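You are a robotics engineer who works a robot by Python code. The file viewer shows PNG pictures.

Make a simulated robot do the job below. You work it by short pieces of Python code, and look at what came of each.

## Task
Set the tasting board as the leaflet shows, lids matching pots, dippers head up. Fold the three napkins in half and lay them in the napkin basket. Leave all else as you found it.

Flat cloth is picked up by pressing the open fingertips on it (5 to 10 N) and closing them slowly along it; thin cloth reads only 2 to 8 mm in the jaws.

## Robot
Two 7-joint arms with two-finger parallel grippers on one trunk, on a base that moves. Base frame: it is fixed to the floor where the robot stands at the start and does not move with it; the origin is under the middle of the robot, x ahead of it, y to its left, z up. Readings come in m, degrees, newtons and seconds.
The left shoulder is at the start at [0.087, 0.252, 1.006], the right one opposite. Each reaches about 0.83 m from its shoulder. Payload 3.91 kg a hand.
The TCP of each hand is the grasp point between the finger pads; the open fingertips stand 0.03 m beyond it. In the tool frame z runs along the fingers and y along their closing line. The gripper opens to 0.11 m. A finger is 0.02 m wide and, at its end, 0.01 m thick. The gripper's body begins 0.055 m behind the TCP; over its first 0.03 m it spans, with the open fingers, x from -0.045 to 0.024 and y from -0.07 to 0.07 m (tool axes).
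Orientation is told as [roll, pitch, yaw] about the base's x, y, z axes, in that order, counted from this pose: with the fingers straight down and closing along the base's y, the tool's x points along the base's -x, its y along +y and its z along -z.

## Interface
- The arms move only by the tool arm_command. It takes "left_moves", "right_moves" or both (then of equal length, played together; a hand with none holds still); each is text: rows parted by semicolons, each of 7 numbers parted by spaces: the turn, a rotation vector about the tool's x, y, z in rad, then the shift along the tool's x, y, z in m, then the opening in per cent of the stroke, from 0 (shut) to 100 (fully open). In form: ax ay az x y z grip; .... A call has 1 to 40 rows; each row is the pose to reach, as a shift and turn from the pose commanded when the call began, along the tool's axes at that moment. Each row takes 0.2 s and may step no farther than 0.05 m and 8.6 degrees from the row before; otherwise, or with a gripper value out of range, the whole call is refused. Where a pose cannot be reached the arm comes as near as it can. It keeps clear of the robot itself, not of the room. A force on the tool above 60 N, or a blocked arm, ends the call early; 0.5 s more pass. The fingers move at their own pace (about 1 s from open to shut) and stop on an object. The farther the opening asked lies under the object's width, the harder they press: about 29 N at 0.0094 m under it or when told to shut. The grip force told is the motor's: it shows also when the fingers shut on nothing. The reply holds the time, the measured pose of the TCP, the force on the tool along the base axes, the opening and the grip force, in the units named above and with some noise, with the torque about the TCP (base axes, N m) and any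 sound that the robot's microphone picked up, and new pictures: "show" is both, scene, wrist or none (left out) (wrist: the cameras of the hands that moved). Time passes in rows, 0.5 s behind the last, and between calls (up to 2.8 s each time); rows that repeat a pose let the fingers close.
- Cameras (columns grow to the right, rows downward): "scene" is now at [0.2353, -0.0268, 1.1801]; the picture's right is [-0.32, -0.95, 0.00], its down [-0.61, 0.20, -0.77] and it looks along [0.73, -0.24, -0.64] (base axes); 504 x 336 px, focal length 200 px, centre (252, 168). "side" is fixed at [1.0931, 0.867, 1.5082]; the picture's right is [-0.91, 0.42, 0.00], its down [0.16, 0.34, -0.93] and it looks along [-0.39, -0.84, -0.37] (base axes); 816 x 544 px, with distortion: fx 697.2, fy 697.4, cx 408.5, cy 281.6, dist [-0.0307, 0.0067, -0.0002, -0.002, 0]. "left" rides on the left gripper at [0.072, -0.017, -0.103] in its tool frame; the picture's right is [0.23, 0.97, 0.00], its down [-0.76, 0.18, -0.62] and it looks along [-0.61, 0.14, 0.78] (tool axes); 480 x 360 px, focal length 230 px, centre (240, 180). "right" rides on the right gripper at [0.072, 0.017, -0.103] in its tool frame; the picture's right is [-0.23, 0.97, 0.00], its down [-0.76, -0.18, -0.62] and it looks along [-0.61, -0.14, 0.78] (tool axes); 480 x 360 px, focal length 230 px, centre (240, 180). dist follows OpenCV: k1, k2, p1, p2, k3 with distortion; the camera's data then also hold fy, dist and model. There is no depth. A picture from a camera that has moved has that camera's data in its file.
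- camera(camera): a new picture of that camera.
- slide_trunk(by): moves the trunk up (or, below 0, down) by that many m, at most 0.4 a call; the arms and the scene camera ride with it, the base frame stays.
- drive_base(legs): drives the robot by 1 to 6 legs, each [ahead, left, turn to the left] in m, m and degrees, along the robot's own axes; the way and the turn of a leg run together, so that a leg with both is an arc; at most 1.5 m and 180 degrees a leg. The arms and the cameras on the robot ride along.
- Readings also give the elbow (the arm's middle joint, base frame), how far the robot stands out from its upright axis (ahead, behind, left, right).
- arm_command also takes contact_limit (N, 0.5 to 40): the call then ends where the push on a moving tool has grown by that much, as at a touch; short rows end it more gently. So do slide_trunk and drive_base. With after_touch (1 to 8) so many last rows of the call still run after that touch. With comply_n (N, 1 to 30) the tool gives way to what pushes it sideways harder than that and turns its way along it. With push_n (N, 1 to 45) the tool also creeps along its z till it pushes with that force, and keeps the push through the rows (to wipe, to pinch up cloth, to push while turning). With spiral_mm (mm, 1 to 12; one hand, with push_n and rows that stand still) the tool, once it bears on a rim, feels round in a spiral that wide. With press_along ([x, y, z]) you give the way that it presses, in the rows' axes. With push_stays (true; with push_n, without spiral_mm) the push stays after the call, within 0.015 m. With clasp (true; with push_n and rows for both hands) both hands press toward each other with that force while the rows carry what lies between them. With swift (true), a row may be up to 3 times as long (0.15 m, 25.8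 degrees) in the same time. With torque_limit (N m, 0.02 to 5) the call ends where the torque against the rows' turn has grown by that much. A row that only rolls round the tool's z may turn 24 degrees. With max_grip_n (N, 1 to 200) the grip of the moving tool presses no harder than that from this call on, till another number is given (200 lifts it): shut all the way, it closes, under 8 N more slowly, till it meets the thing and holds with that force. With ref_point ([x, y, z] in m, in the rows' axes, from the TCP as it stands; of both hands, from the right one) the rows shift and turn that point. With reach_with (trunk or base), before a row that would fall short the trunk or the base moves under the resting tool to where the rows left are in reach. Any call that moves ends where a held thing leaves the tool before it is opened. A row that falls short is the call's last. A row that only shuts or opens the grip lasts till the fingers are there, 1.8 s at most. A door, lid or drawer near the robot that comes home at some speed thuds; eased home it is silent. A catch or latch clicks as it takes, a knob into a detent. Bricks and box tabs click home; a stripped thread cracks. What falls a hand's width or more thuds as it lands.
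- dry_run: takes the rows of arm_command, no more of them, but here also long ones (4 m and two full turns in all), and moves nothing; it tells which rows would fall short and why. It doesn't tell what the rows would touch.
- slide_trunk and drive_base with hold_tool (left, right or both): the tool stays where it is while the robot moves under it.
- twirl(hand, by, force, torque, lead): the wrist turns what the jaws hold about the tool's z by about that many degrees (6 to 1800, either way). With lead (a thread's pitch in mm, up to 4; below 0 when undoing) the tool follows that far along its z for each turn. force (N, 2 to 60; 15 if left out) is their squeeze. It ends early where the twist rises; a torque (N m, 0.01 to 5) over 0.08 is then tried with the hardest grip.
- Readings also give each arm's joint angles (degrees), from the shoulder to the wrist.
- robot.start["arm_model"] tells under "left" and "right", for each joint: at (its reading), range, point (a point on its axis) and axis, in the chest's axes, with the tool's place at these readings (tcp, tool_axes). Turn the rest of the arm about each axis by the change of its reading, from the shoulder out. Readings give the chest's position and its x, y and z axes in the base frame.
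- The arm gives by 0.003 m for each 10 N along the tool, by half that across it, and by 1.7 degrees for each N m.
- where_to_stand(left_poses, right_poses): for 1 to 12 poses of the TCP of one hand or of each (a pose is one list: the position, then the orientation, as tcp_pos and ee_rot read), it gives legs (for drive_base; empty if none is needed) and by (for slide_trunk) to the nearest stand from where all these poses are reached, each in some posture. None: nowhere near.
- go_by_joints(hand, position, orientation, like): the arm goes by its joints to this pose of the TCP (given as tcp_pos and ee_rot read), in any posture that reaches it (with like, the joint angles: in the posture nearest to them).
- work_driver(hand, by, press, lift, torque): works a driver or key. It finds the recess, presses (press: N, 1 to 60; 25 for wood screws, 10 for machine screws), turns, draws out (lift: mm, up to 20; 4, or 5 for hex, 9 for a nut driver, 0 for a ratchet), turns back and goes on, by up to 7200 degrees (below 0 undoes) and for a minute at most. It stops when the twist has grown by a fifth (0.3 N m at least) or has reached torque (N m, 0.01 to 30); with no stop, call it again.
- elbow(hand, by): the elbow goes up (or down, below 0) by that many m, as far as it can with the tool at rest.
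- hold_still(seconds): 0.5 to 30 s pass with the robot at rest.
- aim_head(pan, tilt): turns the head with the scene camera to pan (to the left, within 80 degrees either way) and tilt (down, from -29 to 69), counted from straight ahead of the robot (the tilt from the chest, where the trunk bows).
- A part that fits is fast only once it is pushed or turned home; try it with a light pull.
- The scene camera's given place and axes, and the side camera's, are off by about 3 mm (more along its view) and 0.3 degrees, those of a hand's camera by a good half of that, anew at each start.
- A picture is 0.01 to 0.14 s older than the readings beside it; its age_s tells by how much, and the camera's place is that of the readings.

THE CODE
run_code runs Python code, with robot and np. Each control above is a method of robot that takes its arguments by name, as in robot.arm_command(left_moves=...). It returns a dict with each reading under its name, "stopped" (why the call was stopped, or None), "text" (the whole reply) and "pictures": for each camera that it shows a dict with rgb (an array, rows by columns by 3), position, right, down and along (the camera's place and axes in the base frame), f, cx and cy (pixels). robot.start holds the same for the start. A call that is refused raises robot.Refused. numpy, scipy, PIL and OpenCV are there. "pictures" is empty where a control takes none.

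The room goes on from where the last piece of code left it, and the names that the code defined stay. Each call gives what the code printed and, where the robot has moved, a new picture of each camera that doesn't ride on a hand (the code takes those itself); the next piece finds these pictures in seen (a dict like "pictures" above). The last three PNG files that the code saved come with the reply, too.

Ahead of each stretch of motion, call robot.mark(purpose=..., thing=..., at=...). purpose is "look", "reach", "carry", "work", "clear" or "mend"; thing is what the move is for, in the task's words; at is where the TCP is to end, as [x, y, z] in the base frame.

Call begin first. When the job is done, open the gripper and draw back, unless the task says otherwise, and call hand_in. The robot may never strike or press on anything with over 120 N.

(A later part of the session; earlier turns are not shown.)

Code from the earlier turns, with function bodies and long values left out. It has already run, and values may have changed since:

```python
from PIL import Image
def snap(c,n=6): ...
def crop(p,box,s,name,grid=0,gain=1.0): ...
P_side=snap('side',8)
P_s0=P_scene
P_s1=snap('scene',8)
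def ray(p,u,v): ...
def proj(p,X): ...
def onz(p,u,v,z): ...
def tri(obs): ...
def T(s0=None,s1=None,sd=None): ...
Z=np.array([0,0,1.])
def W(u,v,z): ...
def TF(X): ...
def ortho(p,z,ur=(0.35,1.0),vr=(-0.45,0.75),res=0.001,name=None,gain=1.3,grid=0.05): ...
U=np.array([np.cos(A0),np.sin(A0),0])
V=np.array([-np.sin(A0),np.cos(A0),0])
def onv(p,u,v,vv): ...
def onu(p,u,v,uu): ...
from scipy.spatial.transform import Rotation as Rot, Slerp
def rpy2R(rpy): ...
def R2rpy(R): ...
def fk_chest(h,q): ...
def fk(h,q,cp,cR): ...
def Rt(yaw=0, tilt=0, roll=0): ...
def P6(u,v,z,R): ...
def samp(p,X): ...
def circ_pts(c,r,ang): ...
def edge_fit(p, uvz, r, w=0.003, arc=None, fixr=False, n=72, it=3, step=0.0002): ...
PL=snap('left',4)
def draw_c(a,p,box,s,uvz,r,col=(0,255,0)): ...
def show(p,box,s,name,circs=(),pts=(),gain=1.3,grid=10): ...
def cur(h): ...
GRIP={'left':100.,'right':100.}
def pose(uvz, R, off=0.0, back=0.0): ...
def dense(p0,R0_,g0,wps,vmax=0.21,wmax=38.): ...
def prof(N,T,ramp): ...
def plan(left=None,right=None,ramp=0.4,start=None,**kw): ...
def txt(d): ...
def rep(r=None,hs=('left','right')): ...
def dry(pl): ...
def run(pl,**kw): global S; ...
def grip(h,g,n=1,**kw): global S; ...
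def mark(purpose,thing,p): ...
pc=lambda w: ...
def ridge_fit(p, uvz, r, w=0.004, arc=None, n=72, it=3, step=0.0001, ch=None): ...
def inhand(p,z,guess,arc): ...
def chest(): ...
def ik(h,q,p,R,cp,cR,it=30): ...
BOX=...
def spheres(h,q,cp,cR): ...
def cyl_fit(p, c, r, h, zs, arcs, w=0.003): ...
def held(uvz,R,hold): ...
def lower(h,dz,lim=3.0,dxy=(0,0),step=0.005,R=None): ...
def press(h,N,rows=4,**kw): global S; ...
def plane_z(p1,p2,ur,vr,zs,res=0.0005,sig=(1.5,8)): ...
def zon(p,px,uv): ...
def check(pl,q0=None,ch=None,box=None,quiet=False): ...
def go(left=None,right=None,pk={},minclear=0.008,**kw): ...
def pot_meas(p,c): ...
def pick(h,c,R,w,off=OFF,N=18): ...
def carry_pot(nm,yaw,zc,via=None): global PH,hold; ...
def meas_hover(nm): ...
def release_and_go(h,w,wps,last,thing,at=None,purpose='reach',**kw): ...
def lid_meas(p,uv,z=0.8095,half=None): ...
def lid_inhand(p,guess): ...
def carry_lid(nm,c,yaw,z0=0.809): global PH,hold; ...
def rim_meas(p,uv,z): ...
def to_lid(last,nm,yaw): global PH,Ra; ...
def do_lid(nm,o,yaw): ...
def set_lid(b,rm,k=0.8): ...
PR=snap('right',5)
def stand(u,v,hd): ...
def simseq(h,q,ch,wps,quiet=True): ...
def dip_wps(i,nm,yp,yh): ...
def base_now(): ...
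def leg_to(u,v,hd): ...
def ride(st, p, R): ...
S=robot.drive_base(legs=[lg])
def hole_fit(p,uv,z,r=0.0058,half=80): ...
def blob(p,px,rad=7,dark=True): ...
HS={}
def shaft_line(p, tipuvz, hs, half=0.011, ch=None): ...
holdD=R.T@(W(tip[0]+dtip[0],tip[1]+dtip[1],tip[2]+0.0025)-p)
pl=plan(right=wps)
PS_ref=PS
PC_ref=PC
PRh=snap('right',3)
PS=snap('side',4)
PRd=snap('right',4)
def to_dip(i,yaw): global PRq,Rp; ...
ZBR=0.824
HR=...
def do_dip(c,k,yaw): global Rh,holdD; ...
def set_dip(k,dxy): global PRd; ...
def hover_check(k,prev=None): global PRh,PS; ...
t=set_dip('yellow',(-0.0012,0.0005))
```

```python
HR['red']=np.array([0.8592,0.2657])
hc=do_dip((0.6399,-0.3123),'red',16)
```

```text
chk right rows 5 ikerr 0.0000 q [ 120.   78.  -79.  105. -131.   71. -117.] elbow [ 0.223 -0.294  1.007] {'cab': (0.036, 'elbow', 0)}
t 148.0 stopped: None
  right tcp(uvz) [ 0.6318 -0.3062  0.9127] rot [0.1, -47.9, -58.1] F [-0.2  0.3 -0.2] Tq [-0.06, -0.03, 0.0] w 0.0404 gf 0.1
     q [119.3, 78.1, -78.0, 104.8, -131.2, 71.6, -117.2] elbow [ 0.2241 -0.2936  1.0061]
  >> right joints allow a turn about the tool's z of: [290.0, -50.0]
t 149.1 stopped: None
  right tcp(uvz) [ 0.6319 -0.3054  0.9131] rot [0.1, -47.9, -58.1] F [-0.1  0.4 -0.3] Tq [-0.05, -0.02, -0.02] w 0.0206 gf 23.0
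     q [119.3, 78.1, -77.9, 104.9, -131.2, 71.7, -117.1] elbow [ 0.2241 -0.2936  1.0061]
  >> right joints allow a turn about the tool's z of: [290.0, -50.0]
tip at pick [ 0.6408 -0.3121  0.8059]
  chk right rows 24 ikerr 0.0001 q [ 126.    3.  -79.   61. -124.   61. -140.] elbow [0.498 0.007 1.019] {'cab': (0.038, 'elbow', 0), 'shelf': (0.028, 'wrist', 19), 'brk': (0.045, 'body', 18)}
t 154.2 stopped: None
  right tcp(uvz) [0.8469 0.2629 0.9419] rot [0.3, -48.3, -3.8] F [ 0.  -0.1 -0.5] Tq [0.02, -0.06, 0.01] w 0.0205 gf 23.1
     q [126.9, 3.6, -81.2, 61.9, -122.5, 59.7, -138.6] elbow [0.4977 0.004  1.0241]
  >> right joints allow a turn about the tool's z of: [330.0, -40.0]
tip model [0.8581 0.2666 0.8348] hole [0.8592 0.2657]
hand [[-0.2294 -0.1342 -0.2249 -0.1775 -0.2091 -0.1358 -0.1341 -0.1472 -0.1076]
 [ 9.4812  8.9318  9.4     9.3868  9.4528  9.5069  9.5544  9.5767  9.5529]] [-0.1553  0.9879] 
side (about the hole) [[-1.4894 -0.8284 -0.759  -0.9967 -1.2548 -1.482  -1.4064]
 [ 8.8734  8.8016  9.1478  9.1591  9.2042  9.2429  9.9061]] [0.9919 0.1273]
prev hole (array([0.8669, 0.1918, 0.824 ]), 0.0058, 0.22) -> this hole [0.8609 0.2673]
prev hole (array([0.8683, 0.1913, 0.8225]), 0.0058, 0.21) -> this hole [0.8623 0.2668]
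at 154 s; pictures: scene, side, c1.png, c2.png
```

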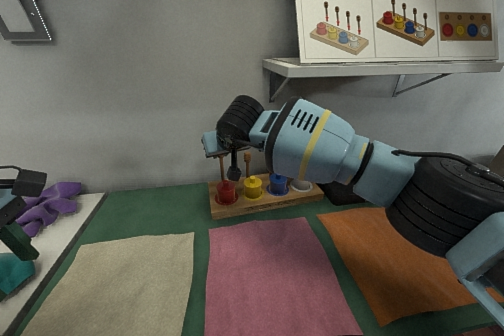

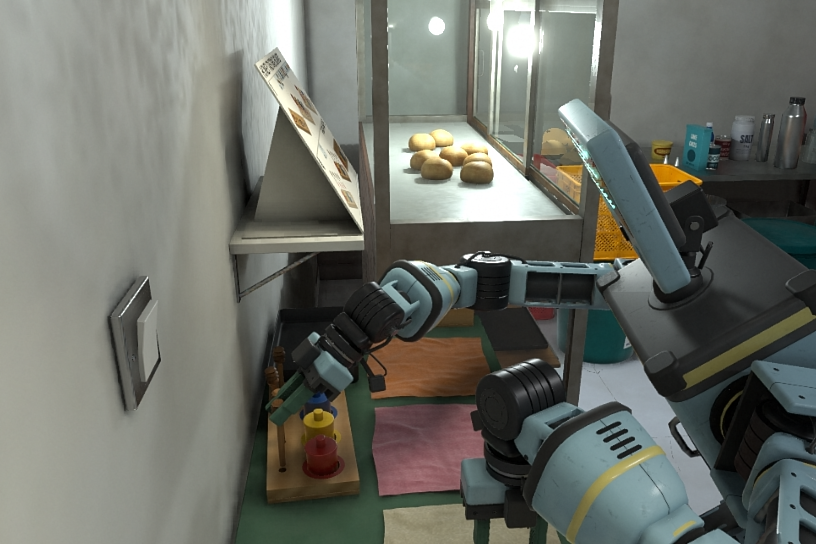

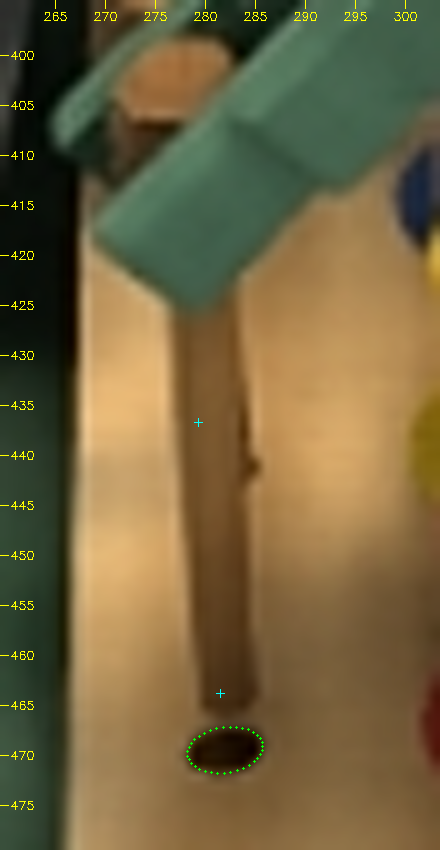

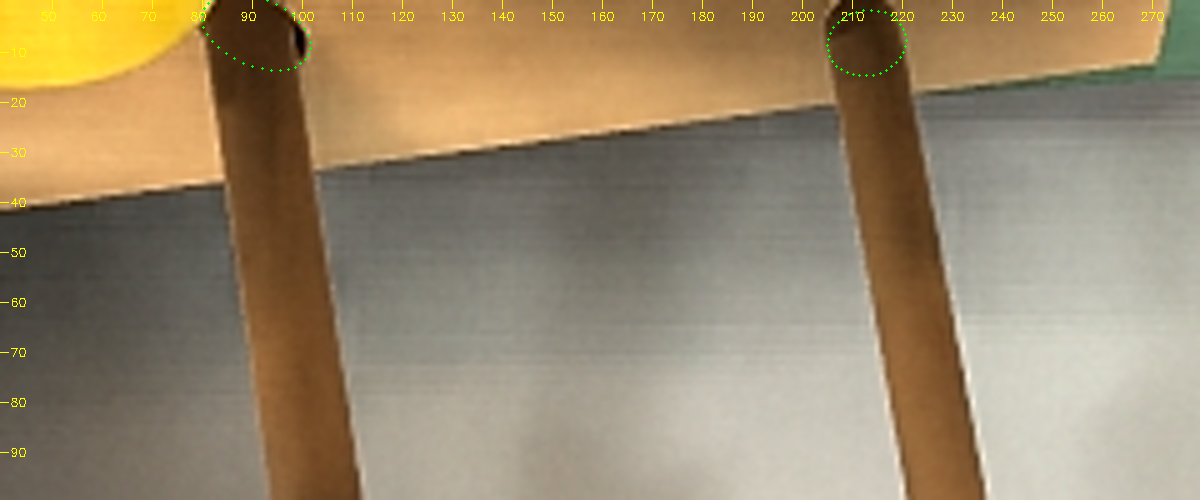

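```python
t=set_dip('red',(0.0010,0.0002))
```

```text
t 156.2 stopped: stopped in row 7 (right hand): the force on the tool changed by as much as was asked; the commanded pose now lies on the row's line, as far along as the tool got
  right tcp(uvz) [0.8479 0.2627 0.9151] rot [0.6, -47.9, -4.0] F [0.  0.2 0.2] Tq [-0.01, -0.06, -0.02] w 0.0205 gf 22.2
     q [124.7, 3.7, -82.4, 62.0, -123.9, 57.9, -137.6] elbow [0.498  0.0033 1.0099]
  >> right joints allow a turn about the tool's z of: [330.0, -40.0]
  >> stopped in row 7 (right hand): the force on the tool changed by as much as was asked; the commanded pose now lies on the row's line, as far along as the tool got
tip [0.8583 0.2666 0.8079]
at 156 s; pictures: scene, side, c2.png, c1.png
```

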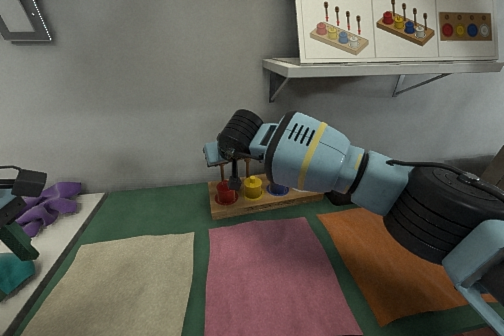

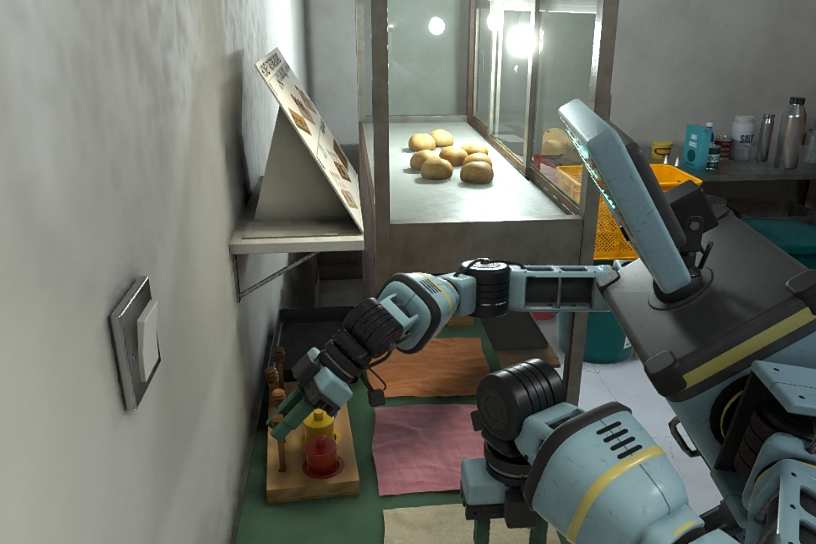

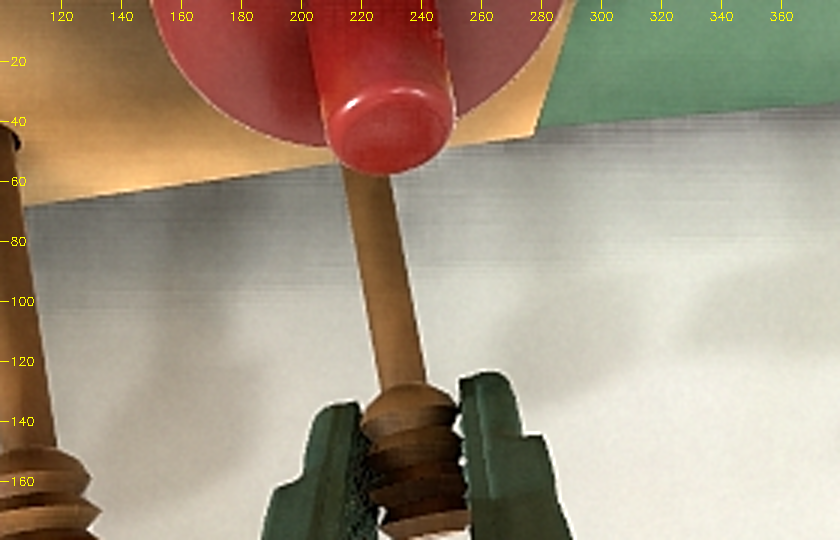

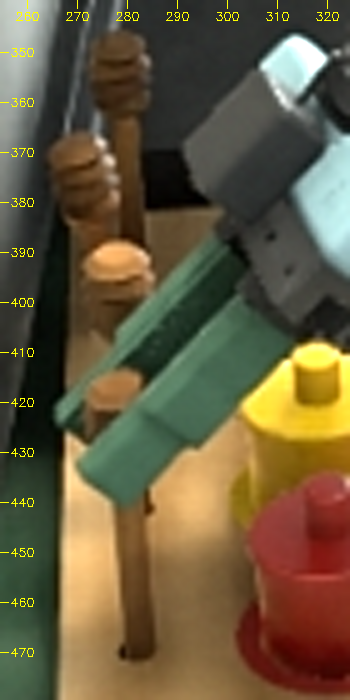

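```python
a=ortho(PS_ref,0.846,(0.70,0.95),(-0.38,0.03),0.0005,gain=3.0,grid=0.05)
b=ortho(PC_ref,0.846,(0.70,0.95),(-0.38,0.03),0.0005,gain=3.0,grid=0.05)
Image.fromarray(np.hstack([a,b])).save('c1.png')
a=ortho(PC_ref,0.805,(0.42,0.74),(-0.35,0.65),0.0007,gain=1.3,grid=0.05)
b=ortho(P_side,0.805,(0.42,0.74),(-0.35,0.65),0.0007,gain=1.3,grid=0.05)
Image.fromarray(np.vstack([a,b])).save('c2.png')
PLn=snap('left',4)
a=ortho(PL,0.801,(0.42,0.74),(-0.35,0.65),0.0007,gain=1.3,grid=0.05)
b=ortho(PR,0.801,(0.42,0.74),(-0.35,0.65),0.0007,gain=1.3,grid=0.05)
c=ortho(PLn,0.801,(0.42,0.74),(-0.35,0.65),0.0007,gain=1.3,grid=0.05)
Image.fromarray(np.vstack([b,c])).save('c3.png')
```

```text
at 156 s; pictures: c1.png, c2.png, c3.png
```

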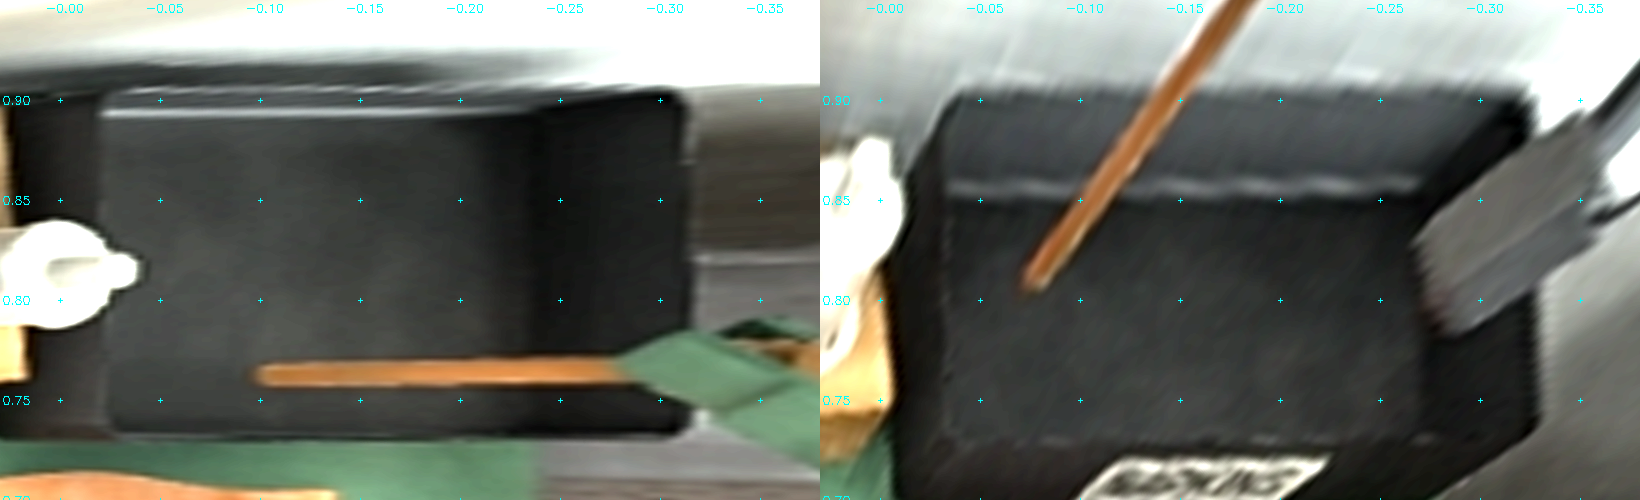

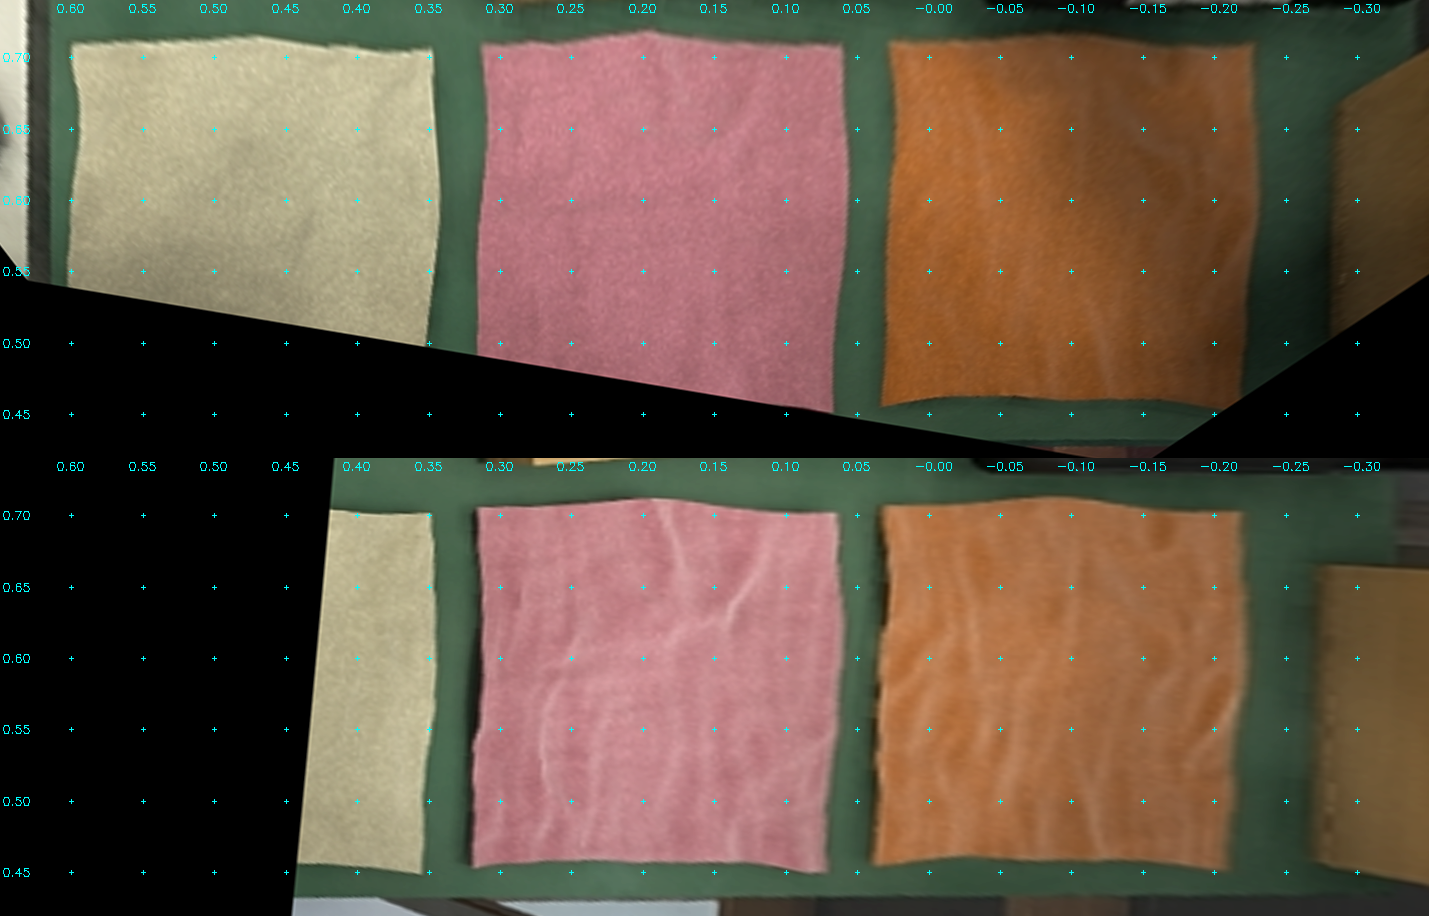

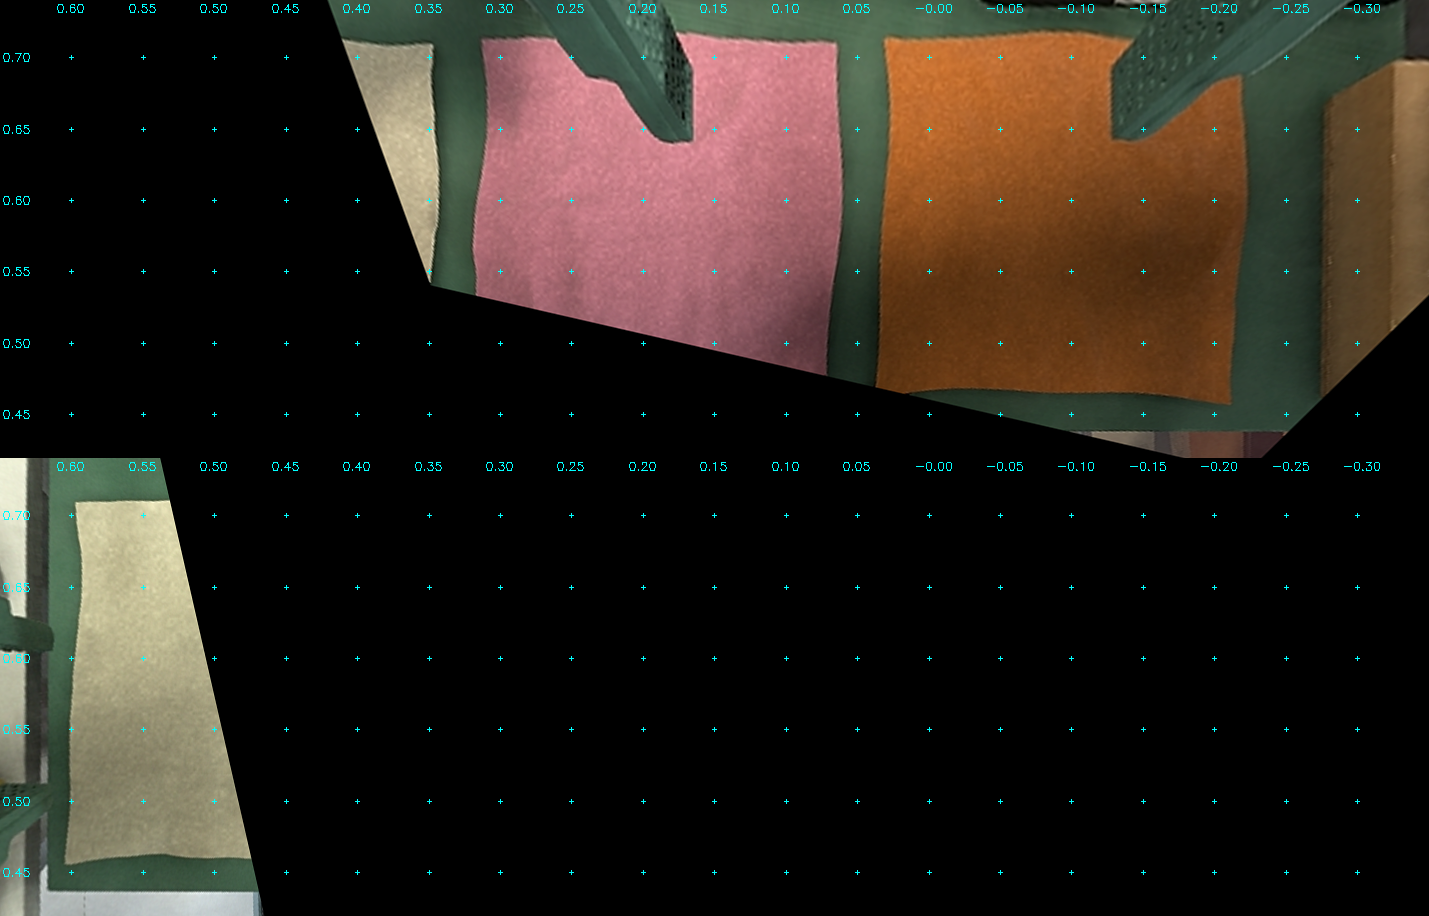

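```python
print('right bracket',TF(onu(P_s0,1113/3,158/3,0.921)),TF(onu(P_s1,1372/3,308/3,0.921)), 'left',TF(onu(P_s0,716/3,158/3,0.921)))
def Rn(h,lean,tilt=0,yaw=0):
    s=1 if h=='left' else -1
    return Rot.from_rotvec(Z*np.radians(yaw)).as_matrix()@Rot.from_rotvec(-V*np.radians(tilt)).as_matrix()@Rot.from_rotvec(-s*U*np.radians(lean)).as_matrix()@Rt(90*s,0)
def tipw(h,u,v,z,lean,tilt=0,yaw=0,**k):
    R=Rn(h,lean,tilt,yaw); return dict(p=W(u,v,z)-0.03*R[:,2],R=R,**k)
print(TF(Rn('left',15,40)[:,2]),TF(Rn('left',15,40)[:,0]),TF(Rn('right',5,40)[:,2]))
HB=0.106
def lay_seq(h,lean,vc=-0.175):
    v=vc+(HB if h=='left' else -HB)
    return [tipw(h,0.70,v,0.965,lean,38),tipw(h,0.885,v,0.918,lean,48,b=0),tipw(h,0.83,v,0.87,lean,46),tipw(h,0.795,v,0.815,lean,44,b=0),tipw(h,0.72,v,0.90,lean,40,b=0)]
def pinch_seq(h,lean,vc):
    v=vc+(HB if h=='left' else -HB)
    return [tipw(h,0.583,v,0.88,lean,b=0),tipw(h,0.583,v,0.80,lean,b=0),tipw(h,0.59,v,0.95,lean,10,b=0)]
BOXsave=dict(BOX)
def seed(h,st,w):
    q0=np.array([128,30,-80,90,-100,85,-20.])
    q,_=ik(h,q0,w['p'],w['R'],*stand(*st),it=80); return q
for st in [(0.22,0.23,-25),(0.20,0.25,-30),(0.24,0.26,-32),(0.18,0.22,-20),(0.16,0.22,-25)]:
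    print(st)
    for h,lean in (('left',15),('right',5)):
        for nm,sq in (('orange+lay',pinch_seq(h,lean,-0.092)+lay_seq(h,lean)),('pink',pinch_seq(h,lean,0.19))):
            q=seed(h,st,sq[0]); q,lo,hi,e,best=simseq(h,q,stand(*st),sq); print('   ',h,nm,lo,hi,e,best)
```

```text
right bracket [ 0.921  -0.2876  1.0585] [ 0.921  -0.2882  1.0589] left [0.921  0.1103 1.0569]
[ 0.6209 -0.2588 -0.7399] [-0.1664 -0.9659  0.1983] [ 0.6403  0.0872 -0.7631]
(0.22, 0.23, -25)
    left orange+lay [ 122.    3. -100.   76. -132.   76.    3.] [142.  16. -75. 116. -91.  97.  35.] 0.0 {'shelf': (-0.001, 'fore'), 'brk': (0.01, 'fore'), 'pots': (0.025, 'body'), 'basket': (0.018, 'body'), 'table': (0.031, 'body')}
    left pink [ 153.   51. -119.  107.  -75.   67.  -15.] [166.  64. -88. 135. -52.  91.  10.] 0.0943 {'pots': (0.024, 'body')}
    right orange+lay [ 110.   27.  -76.   57. -106.   54.  -91.] [130.  53. -65. 108. -82. 101. -57.] 0.0001 {'cab': (-0.022, 'elbow'), 'shelf': (0.025, 'wrist'), 'brk': (0.016, 'body'), 'rack': (-0.007, 'body'), 'basket': (0.025, 'body')}
    right pink [123.  14. -83. 112. -89.  92. -16.] [136.  14. -71. 114. -81.  98. -14.] 0.0 {}
(0.2, 0.25, -30)
    left orange+lay [ 121.    8.  -99.   75. -133.   76.    2.] [141.  20. -75. 115. -92.  99.  34.] 0.0 {'shelf': (0.002, 'fore'), 'brk': (0.013, 'fore'), 'pots': (0.025, 'body'), 'basket': (0.018, 'body'), 'table': (0.031, 'body')}
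    left pink [ 151.   55. -116.  107.  -77.   70.  -14.] [166.  69. -90. 135. -54.  93.  11.] 0.0913 {'pots': (0.027, 'body')}
    right orange+lay [ 112.    6.  -78.   20. -102.   55. -114.] [131.  41. -63.  96. -84. 100. -64.] 0.0001 {'cab': (0.014, 'elbow'), 'shelf': (0.024, 'wrist'), 'brk': (0.016, 'body'), 'rack': (-0.007, 'body'), 'basket': (0.025, 'body')}
    right pink [123.   9. -84. 104. -89.  91. -25.] [136.  10. -73. 106. -82.  97. -23.] 0.0 {}
(0.24, 0.26, -32)
    left orange+lay [ 122.    6. -100.   82. -132.   81.    9.] [142.  18. -74. 118. -92. 101.  42.] 0.0 {'shelf': (-0.01, 'fore'), 'brk': (0.001, 'fore'), 'pots': (0.025, 'body'), 'basket': (0.018, 'body'), 'table': (0.031, 'body')}
    left pink [ 153.   50. -116.  106.  -72.   71.   -6.] [166.  63. -84. 133. -51.  96.  20.] 0.1331 {'shelf': (0.031, 'wrist'), 'brk': (-0.002, 'cam'), 'pots': (0.004, 'body')}
    right orange+lay [ 111.   16.  -77.   42. -102.   55. -103.] [130.  45. -65. 101. -83. 101. -64.] 0.0001 {'cab': (0.015, 'elbow'), 'shelf': (0.025, 'wrist'), 'brk': (0.016, 'body'), 'rack': (-0.007, 'body'), 'basket': (0.025, 'body')}
    right pink [123.  11. -83. 111. -89.  92. -22.] [136.  12. -71. 113. -80.  98. -20.] 0.0 {}
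(0.18, 0.22, -20)
    left orange+lay [ 122.    0.  -98.   62. -132.   69.   -7.] [141.  14. -75. 108. -92.  95.  24.] 0.0001 {'shelf': (0.013, 'fore'), 'brk': (0.029, 'fore'), 'pots': (0.025, 'body'), 'basket': (0.018, 'body'), 'table': (0.031, 'body')}
    left pink [ 159.   50. -125.  107.  -79.   62.  -21.] [169.  66. -98. 142. -53.  81.   6.] 0.0421 {}
    right orange+lay [ 110.   28.  -76.   52. -106.   54.  -92.] [130.  55. -66. 105. -83. 101. -56.] 0.0001 {'cab': (-0.028, 'elbow'), 'shelf': (0.025, 'wrist'), 'brk': (0.016, 'body'), 'rack': (-0.007, 'body'), 'basket': (0.025, 'body')}
    right pink [123.  16. -83. 108. -89.  92. -17.] [136.  16. -73. 110. -82.  98. -16.] 0.0 {}
(0.16, 0.22, -25)
    left orange+lay [ 121.    8.  -97.   66. -133.   70.   -6.] [140.  21. -75. 111. -92.  96.  24.] 0.0001 {'shelf': (0.014, 'wrist'), 'brk': (0.029, 'fore'), 'pots': (0.025, 'body'), 'basket': (0.018, 'body'), 'table': (0.031, 'body')}
    left pink [ 156.   59. -121.  107.  -80.   69.  -22.] [169.  73. -99. 142. -56.  86.   4.] 0.0435 {}
    right orange+lay [ 112.    6.  -78.   17. -105.   54. -112.] [131.  43. -64.  95. -85. 100. -60.] 0.0001 {'cab': (-0.01, 'elbow'), 'shelf': (0.026, 'wrist'), 'brk': (0.016, 'body'), 'rack': (-0.007, 'body'), 'basket': (0.025, 'body')}
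    right pink [124.   8. -84.  98. -89.  91. -25.] [136.   8. -74. 100. -84.  97. -23.] 0.0 {}
at 156 s; pictures: none, as the robot has not moved
```

```python
for k in list(BOX):
    if k.startswith('brkR'): BOX[k]=(BOX[k][0],(-0.305,-0.278),BOX[k][2])
BOX['dippers']=((0.84,0.90),(0.015,0.29),(0.80,0.925))
LEAN={'left':12,'right':7}; HB=0.108
def lay_seq(h,lean,vc=-0.175):
    v=vc+(HB if h=='left' else -HB)
    return [tipw(h,0.62,v+0.05,0.96,lean,30),tipw(h,0.74,v,0.955,lean,48),tipw(h,0.88,v,0.915,lean,56,b=0),tipw(h,0.83,v,0.872,lean,46),tipw(h,0.795,v,0.815,lean,30,b=0),tipw(h,0.765,v,0.87,lean,32),tipw(h,0.62,v+0.05,0.92,lean,20,b=0)]
for st in [(0.20,0.26,-30),(0.22,0.27,-32),(0.21,0.27,-28),(0.21,0.28,-30)]:
    print(st)
    for h in ('left','right'):
        sq=pinch_seq(h,LEAN[h],-0.092)+lay_seq(h,LEAN[h])
        q=seed(h,st,sq[0]); q,lo,hi,e,best=simseq(h,q,stand(*st),sq); print('   ',h,lo,hi,e,best)
def handgap(pl):
    best=(9,)
    for i in range(len(pl['left']['P'])):
        S_={}
        for h in pl:
            p,R=pl[h]['P'][i],pl[h]['R'][i]
            S_[h]=[(p+R@np.array([0.083,-0.02 if h=='left' else 0.02,-0.118]),0.029,'cam'),(p-R[:,2]*0.19,0.05,'wrist')]+[(p+R@np.array([-0.01,y,-0.085]),0.04,'body') for y in (-0.05,0,0.05)]
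        for a in S_['left']:
            for b in S_['right']:
                d=np.linalg.norm(a[0]-b[0])-a[1]-b[1]
                if d<best[0]: best=(round(d,3),a[2],b[2],i)
    return best
p,R=cur('right'); f=R[:,2].copy(); f[2]=0; f/=np.linalg.norm(f)
NAP={'beige':{'left':(0.584,0.580),'right':(0.582,0.362)},'pink':{'left':(0.586,0.297),'right':(0.583,0.080)},'orange':{'left':(0.587,0.014),'right':(0.584,-0.202)}}
WOPEN=0.06
def hov(h,nm,z,**k): return tipw(h,*NAP[nm][h],z,LEAN[h],yaw=-1,**k)
wr=[dict(p=p-0.06*f+0.03*Z,R=R,b=0.03,v=0.15),hov('right','beige',0.87,g=pc(WOPEN),b=0.05),hov('right','beige',0.815,v=0.12)]
wl=[hov('left','beige',0.87,g=pc(WOPEN),b=0.02),hov('left','beige',0.815)]
pl=plan(wl,wr); print(dry(pl)); check(pl); print(handgap(pl))
```

```text
(0.2, 0.26, -30)
    left [ 123.    5. -103.   75. -132.   78.    9.] [144.  18. -76. 111. -90. 101.  33.] 0.0 {'shelf': (0.018, 'fore'), 'brk': (0.034, 'fore'), 'pots': (0.027, 'body'), 'basket': (0.026, 'body')}
    right [ 118.   14.  -76.   35.  -97.   51. -113.] [129.  48. -60.  96. -83. 101. -67.] 0.0001 {'cab': (0.011, 'elbow'), 'rack': (0.022, 'body'), 'basket': (0.029, 'body')}
(0.22, 0.27, -32)
    left [ 123.    5. -104.   78. -132.   81.   12.] [144.  17. -76. 112. -90. 103.  37.] 0.0 {'shelf': (0.007, 'fore'), 'brk': (0.027, 'fore'), 'pots': (0.027, 'body'), 'basket': (0.026, 'body')}
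    right [ 117.   15.  -76.   38.  -97.   51. -113.] [129.  48. -60.  96. -83. 101. -69.] 0.0001 {'cab': (0.02, 'elbow'), 'rack': (0.022, 'body'), 'basket': (0.029, 'body')}
(0.21, 0.27, -28)
    left [ 123.    0. -103.   71. -131.   77.    8.] [144.  13. -76. 107. -91. 101.  33.] 0.0 {'shelf': (0.02, 'fore'), 'pots': (0.027, 'body'), 'basket': (0.026, 'body')}
    right [ 116.   22.  -75.   44.  -97.   51. -109.] [129.  53. -61.  98. -83. 101. -67.] 0.0001 {'cab': (0.014, 'elbow'), 'rack': (0.022, 'body'), 'basket': (0.029, 'body')}
(0.21, 0.28, -30)
    left [ 123.    1. -103.   71. -131.   77.    9.] [144.  14. -76. 107. -91. 101.  33.] 0.0 {'shelf': (0.019, 'fore'), 'brk': (0.034, 'fore'), 'pots': (0.027, 'body'), 'basket': (0.026, 'body')}
    right [ 118.   16.  -75.   34.  -96.   52. -116.] [129.  50. -59.  95. -83. 101. -70.] 0.0001 {'cab': (0.024, 'fore'), 'rack': (0.022, 'body'), 'basket': (0.029, 'body')}
Traceback (most recent call last):
  File "code70", line 30, in <module>
    wr=[dict(p=p-0.06*f+0.03*Z,R=R,b=0.03,v=0.15),hov('right','beige',0.87,g=pc(WOPEN),b=0.05),hov('right','beige',0.815,v=0.12)]
                                                                                               ~~~^^^^^^^^^^^^^^^^^^^^^^^^^^^^^^
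  File "code70", line 29, in hov
    def hov(h,nm,z,**k): return tipw(h,*NAP[nm][h],z,LEAN[h],yaw=-1,**k)
                                ~~~~^^^^^^^^^^^^^^^^^^^^^^^^^^^^^^^^^^^^
TypeError: tipw() got multiple values for argument 'v'
at 156 s; pictures: none, as the robot has not moved
```

```python
ST2=(0.21,0.278,-30)
def tipw(h,uu,vv,z,lean,tilt=0,yaw=0,**k):
    R=Rn(h,lean,tilt,yaw); return dict(p=W(uu,vv,z)-0.03*R[:,2],R=R,**k)
wr=[dict(p=p-0.06*f+0.03*Z,R=R,b=0.03,v=0.15),hov('right','beige',0.86,g=pc(WOPEN),b=0.04),hov('right','beige',0.815,v=0.12)]
wl=[hov('left','beige',0.87,g=pc(WOPEN),b=0.02),hov('left','beige',0.815)]
pl=plan(wl,wr); print(dry(pl)); check(pl); print(handgap(pl))
```

```text
every row is in reach
  chk left rows 21 ikerr 0.0001 q [122.  78. -82. 120. -81.  85. -41.] elbow [0.364 0.84  1.008] {}
  chk right rows 21 ikerr 0.0000 q [ 108.   -7.  -66.   85. -110.  106.  -12.] elbow [0.487 0.063 0.922] {'dippers': (0.034, 'body', 0)}
(np.float64(0.045), 'cam', 'cam', 19)
at 156 s; pictures: scene, side
```

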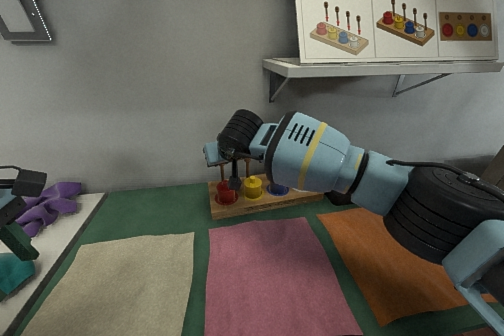

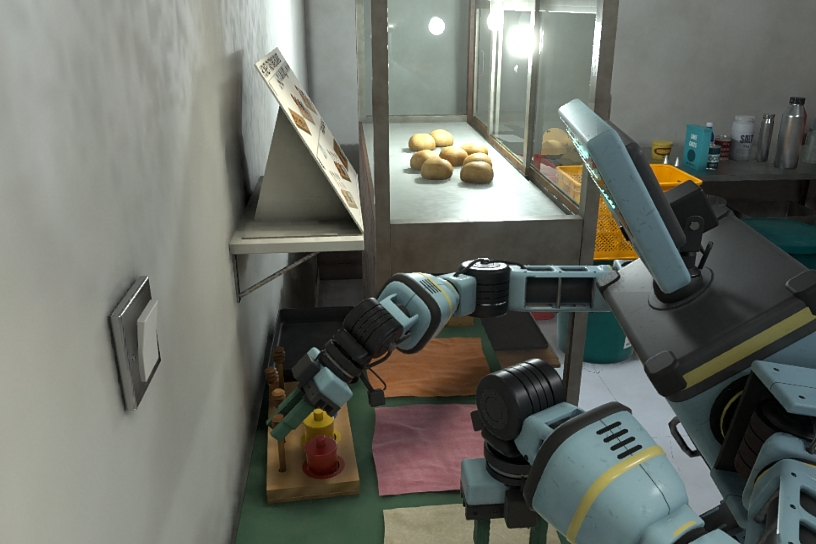

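```python
mark('clear','dipper',cur('right')[0]); grip('right',pc(0.04),1)
p,R=cur('right')
wr=[dict(p=p-0.06*f+0.03*Z,R=R,b=0.03,v=0.15),hov('right','beige',0.86,g=pc(WOPEN),b=0.04),hov('right','beige',0.815,v=0.12)]
mark('reach','beige napkin',hov('right','beige',0.802)['p'])
go(wl,wr,max_grip_n=200)
def nap_view(nm):
    global NL,NR
    NL=snap('left',3);NR=snap('right',3); vc=(NAP[nm]['left'][1]+NAP[nm]['right'][1])/2
    a=ortho(NL,0.801,(0.43,0.74),(vc+0.02,vc+0.17),0.0004,gain=1.2,grid=0.02); b=ortho(NR,0.801,(0.43,0.74),(vc-0.17,vc-0.02),0.0004,gain=1.2,grid=0.02)
    Image.fromarray(np.hstack([a,b[:a.shape[0]]])).save('c1.png')
    Image.fromarray(np.hstack([NL['rgb'],NR['rgb']])).resize((1440,540)).save('c2.png')
    for h in ('left','right'): p,R=cur(h); print(h,'tip',TF(p+0.03*R[:,2]))
nap_view('beige')
```

```text
t 156.8 stopped: None
  right tcp(uvz) [0.8478 0.2629 0.915 ] rot [0.5, -47.9, -4.0] F [ 0.   0.2 -0.3] Tq [0.01, -0.04, -0.01] w 0.0406 gf 0.2
     q [124.7, 3.7, -82.4, 62.1, -123.9, 58.0, -137.6] elbow [0.498  0.0033 1.0099]
  >> right joints allow a turn about the tool's z of: [330.0, -40.0]
  chk left rows 21 ikerr 0.0001 q [122.  78. -82. 120. -81.  85. -41.] elbow [0.364 0.84  1.008] {}
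  chk right rows 21 ikerr 0.0000 q [ 108.   -7.  -66.   85. -110.  106.  -12.] elbow [0.487 0.063 0.922] {'dippers': (0.034, 'body', 0)}
t 161.3 stopped: None
  left tcp(uvz) [0.5839 0.5865 0.8439] rot [0.2, 12.1, 69.2] F [0.3 0.1 0.4] Tq [0.01, 0.04, -0.02] w 0.0595 gf 0.1
     q [120.0, 77.6, -80.8, 120.3, -80.7, 85.2, -41.6] elbow [0.3643 0.84   1.0071]
  right tcp(uvz) [0.5816 0.3578 0.8444] rot [0.3, 6.6, -110.5] F [-0.2  0.2  0. ] Tq [-0.02, -0.02, 0.0] w 0.0611 gf 0.0
     q [116.8, -3.6, -76.8, 84.9, -98.9, 96.2, -9.5] elbow [0.4966 0.0462 0.97  ]
  >> left joints allow a turn about the tool's z of: [130.0, -210.0]
  >> right joints allow a turn about the tool's z of: [180.0, -160.0]
left tip [0.5836 0.5803 0.8146]
right tip [0.5818 0.3613 0.8146]
at 161 s; pictures: scene, side, c1.png, c2.png
```

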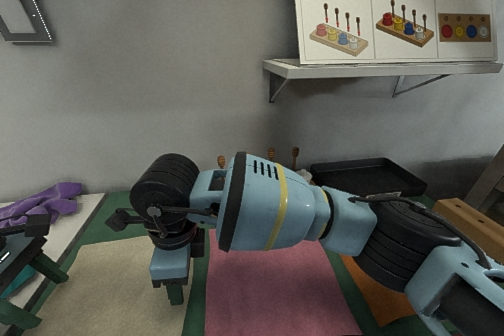

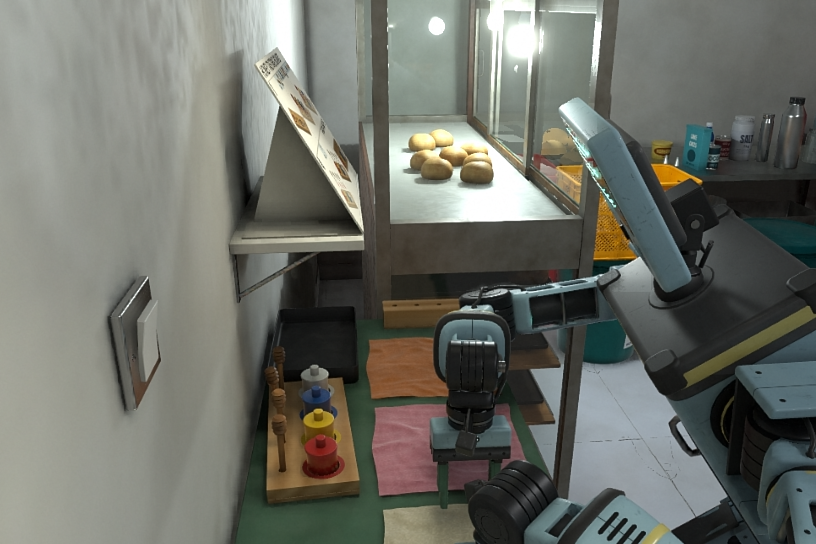

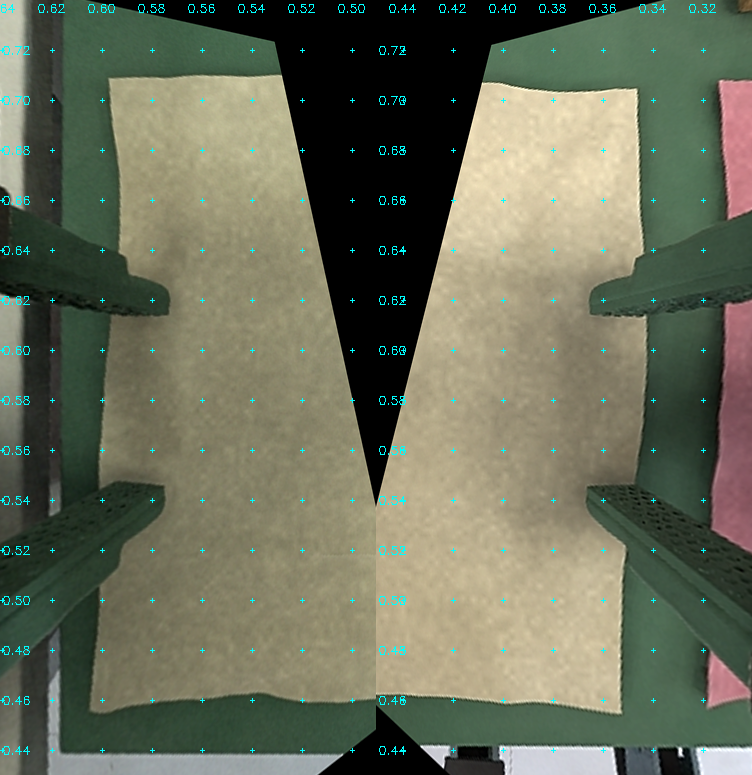

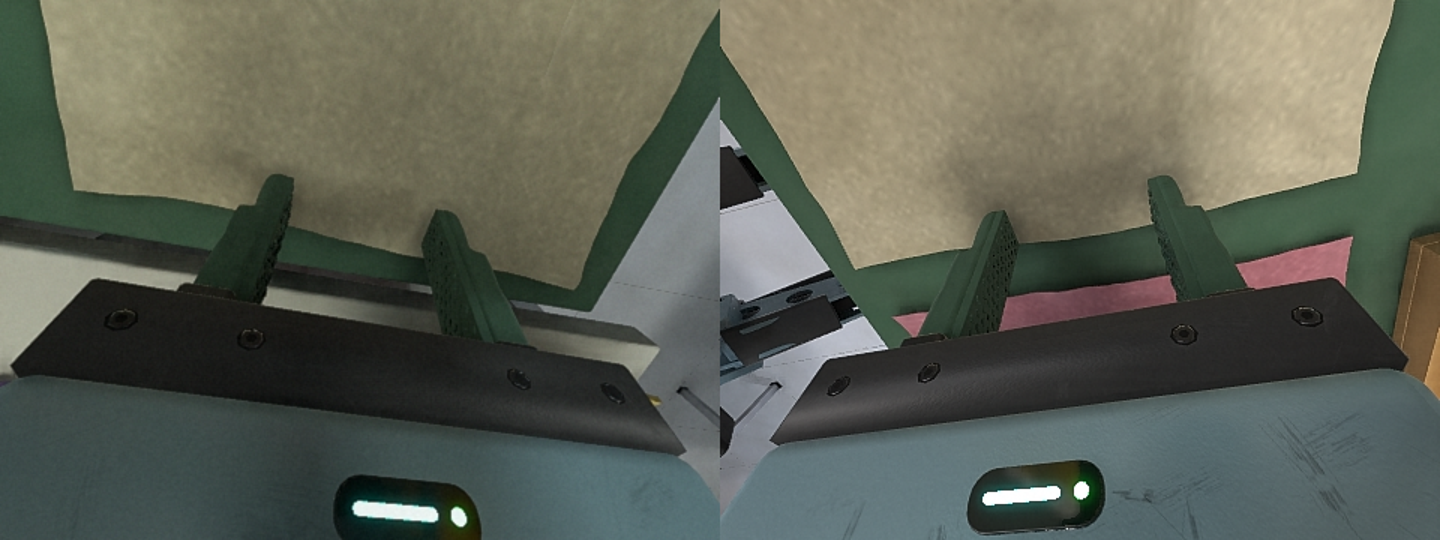

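```python
def rows_txt(h,shifts,gs):
    p,R=cur(h); return '; '.join('0 0 0 %.5f %.5f %.5f %.1f'%(*(R.T@s),g) for s,g in zip(shifts,gs))
def touch(corr,dz=0.008,N=7):
    global S
    kw={}
    for h in ('left','right'):
        d=W(corr[h][0],corr[h][1],0); sh=[d-Z*dz*0.6]+[d-Z*dz]*4
        kw[h+'_moves']=rows_txt(h,sh,[GRIP[h]]*5)
    S=robot.arm_command(**kw,push_n=N); rep()
def close_slow(n=10,N=7):
    global S
    g0=GRIP['left']; gs=list(np.linspace(g0,0,n+1)[1:])+[0,0]
    S=robot.arm_command(**{h+'_moves':rows_txt(h,[np.zeros(3)]*len(gs),gs) for h in ('left','right')},push_n=N); rep()
    GRIP['left']=GRIP['right']=0.
def tips():
    o={}
    for h in ('left','right'): p,R=cur(h); o[h]=TF(p+0.03*R[:,2])
    return o
mark('work','beige napkin',hov('right','beige',0.802)['p'])
touch({'left':(0,0),'right':(-0.001,0.001)}); print(tips())
assert all(3<S[h+'_force'][2]<12 for h in ('left','right'))
close_slow(); print(tips())
nap_view('beige')
```

```text
t 163.0 stopped: None
  left tcp(uvz) [0.5842 0.5847 0.8285] rot [-0.1, 11.8, 69.2] F [1.4 2.6 9.5] Tq [0.18, 0.16, -0.08] w 0.0595 gf 0.2
     q [118.0, 77.3, -81.5, 120.4, -82.8, 83.2, -41.5] elbow [0.3654 0.8394 1.003 ]
  right tcp(uvz) [0.5795 0.3596 0.8289] rot [-0.2, 6.9, -110.3] F [-1.4 -2.   6.6] Tq [-0.04, 0.27, 0.07] w 0.0583 gf 0.6
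     q [115.3, -3.6, -77.9, 84.7, -99.7, 94.9, -9.9] elbow [0.4955 0.0458 0.961 ]
  >> left joints allow a turn about the tool's z of: [130.0, -210.0]
  >> right joints allow a turn about the tool's z of: [190.0, -160.0]
{'left': array([0.5841, 0.5786, 0.7991]), 'right': array([0.5794, 0.3632, 0.7991])}
t 172.6 stopped: None
  left tcp(uvz) [0.5836 0.5833 0.8286] rot [-0.5, 12.1, 69.4] F [ 0.5 -0.6  6.9] Tq [0.06, 0.06, -0.01] w 0.0023 gf 8.8
     q [117.8, 77.5, -81.4, 120.9, -83.0, 82.7, -41.1] elbow [0.3644 0.8399 1.0031]
  right tcp(uvz) [0.5796 0.3607 0.8293] rot [0.1, 7.2, -110.6] F [-0.7  2.4  7.1] Tq [0.07, -0.07, 0.02] w 0.0068 gf 23.1
     q [115.3, -3.5, -77.8, 85.0, -100.0, 94.5, -9.5] elbow [0.4955 0.0458 0.961 ]
  >> left joints allow a turn about the tool's z of: [130.0, -210.0]
  >> right joints allow a turn about the tool's z of: [190.0, -160.0]
{'left': array([0.5838, 0.577 , 0.7993]), 'right': array([0.5797, 0.3645, 0.7995])}
left tip [0.5838 0.577  0.7993]
right tip [0.5797 0.3645 0.7995]
at 173 s; pictures: scene, side, c1.png, c2.png
```

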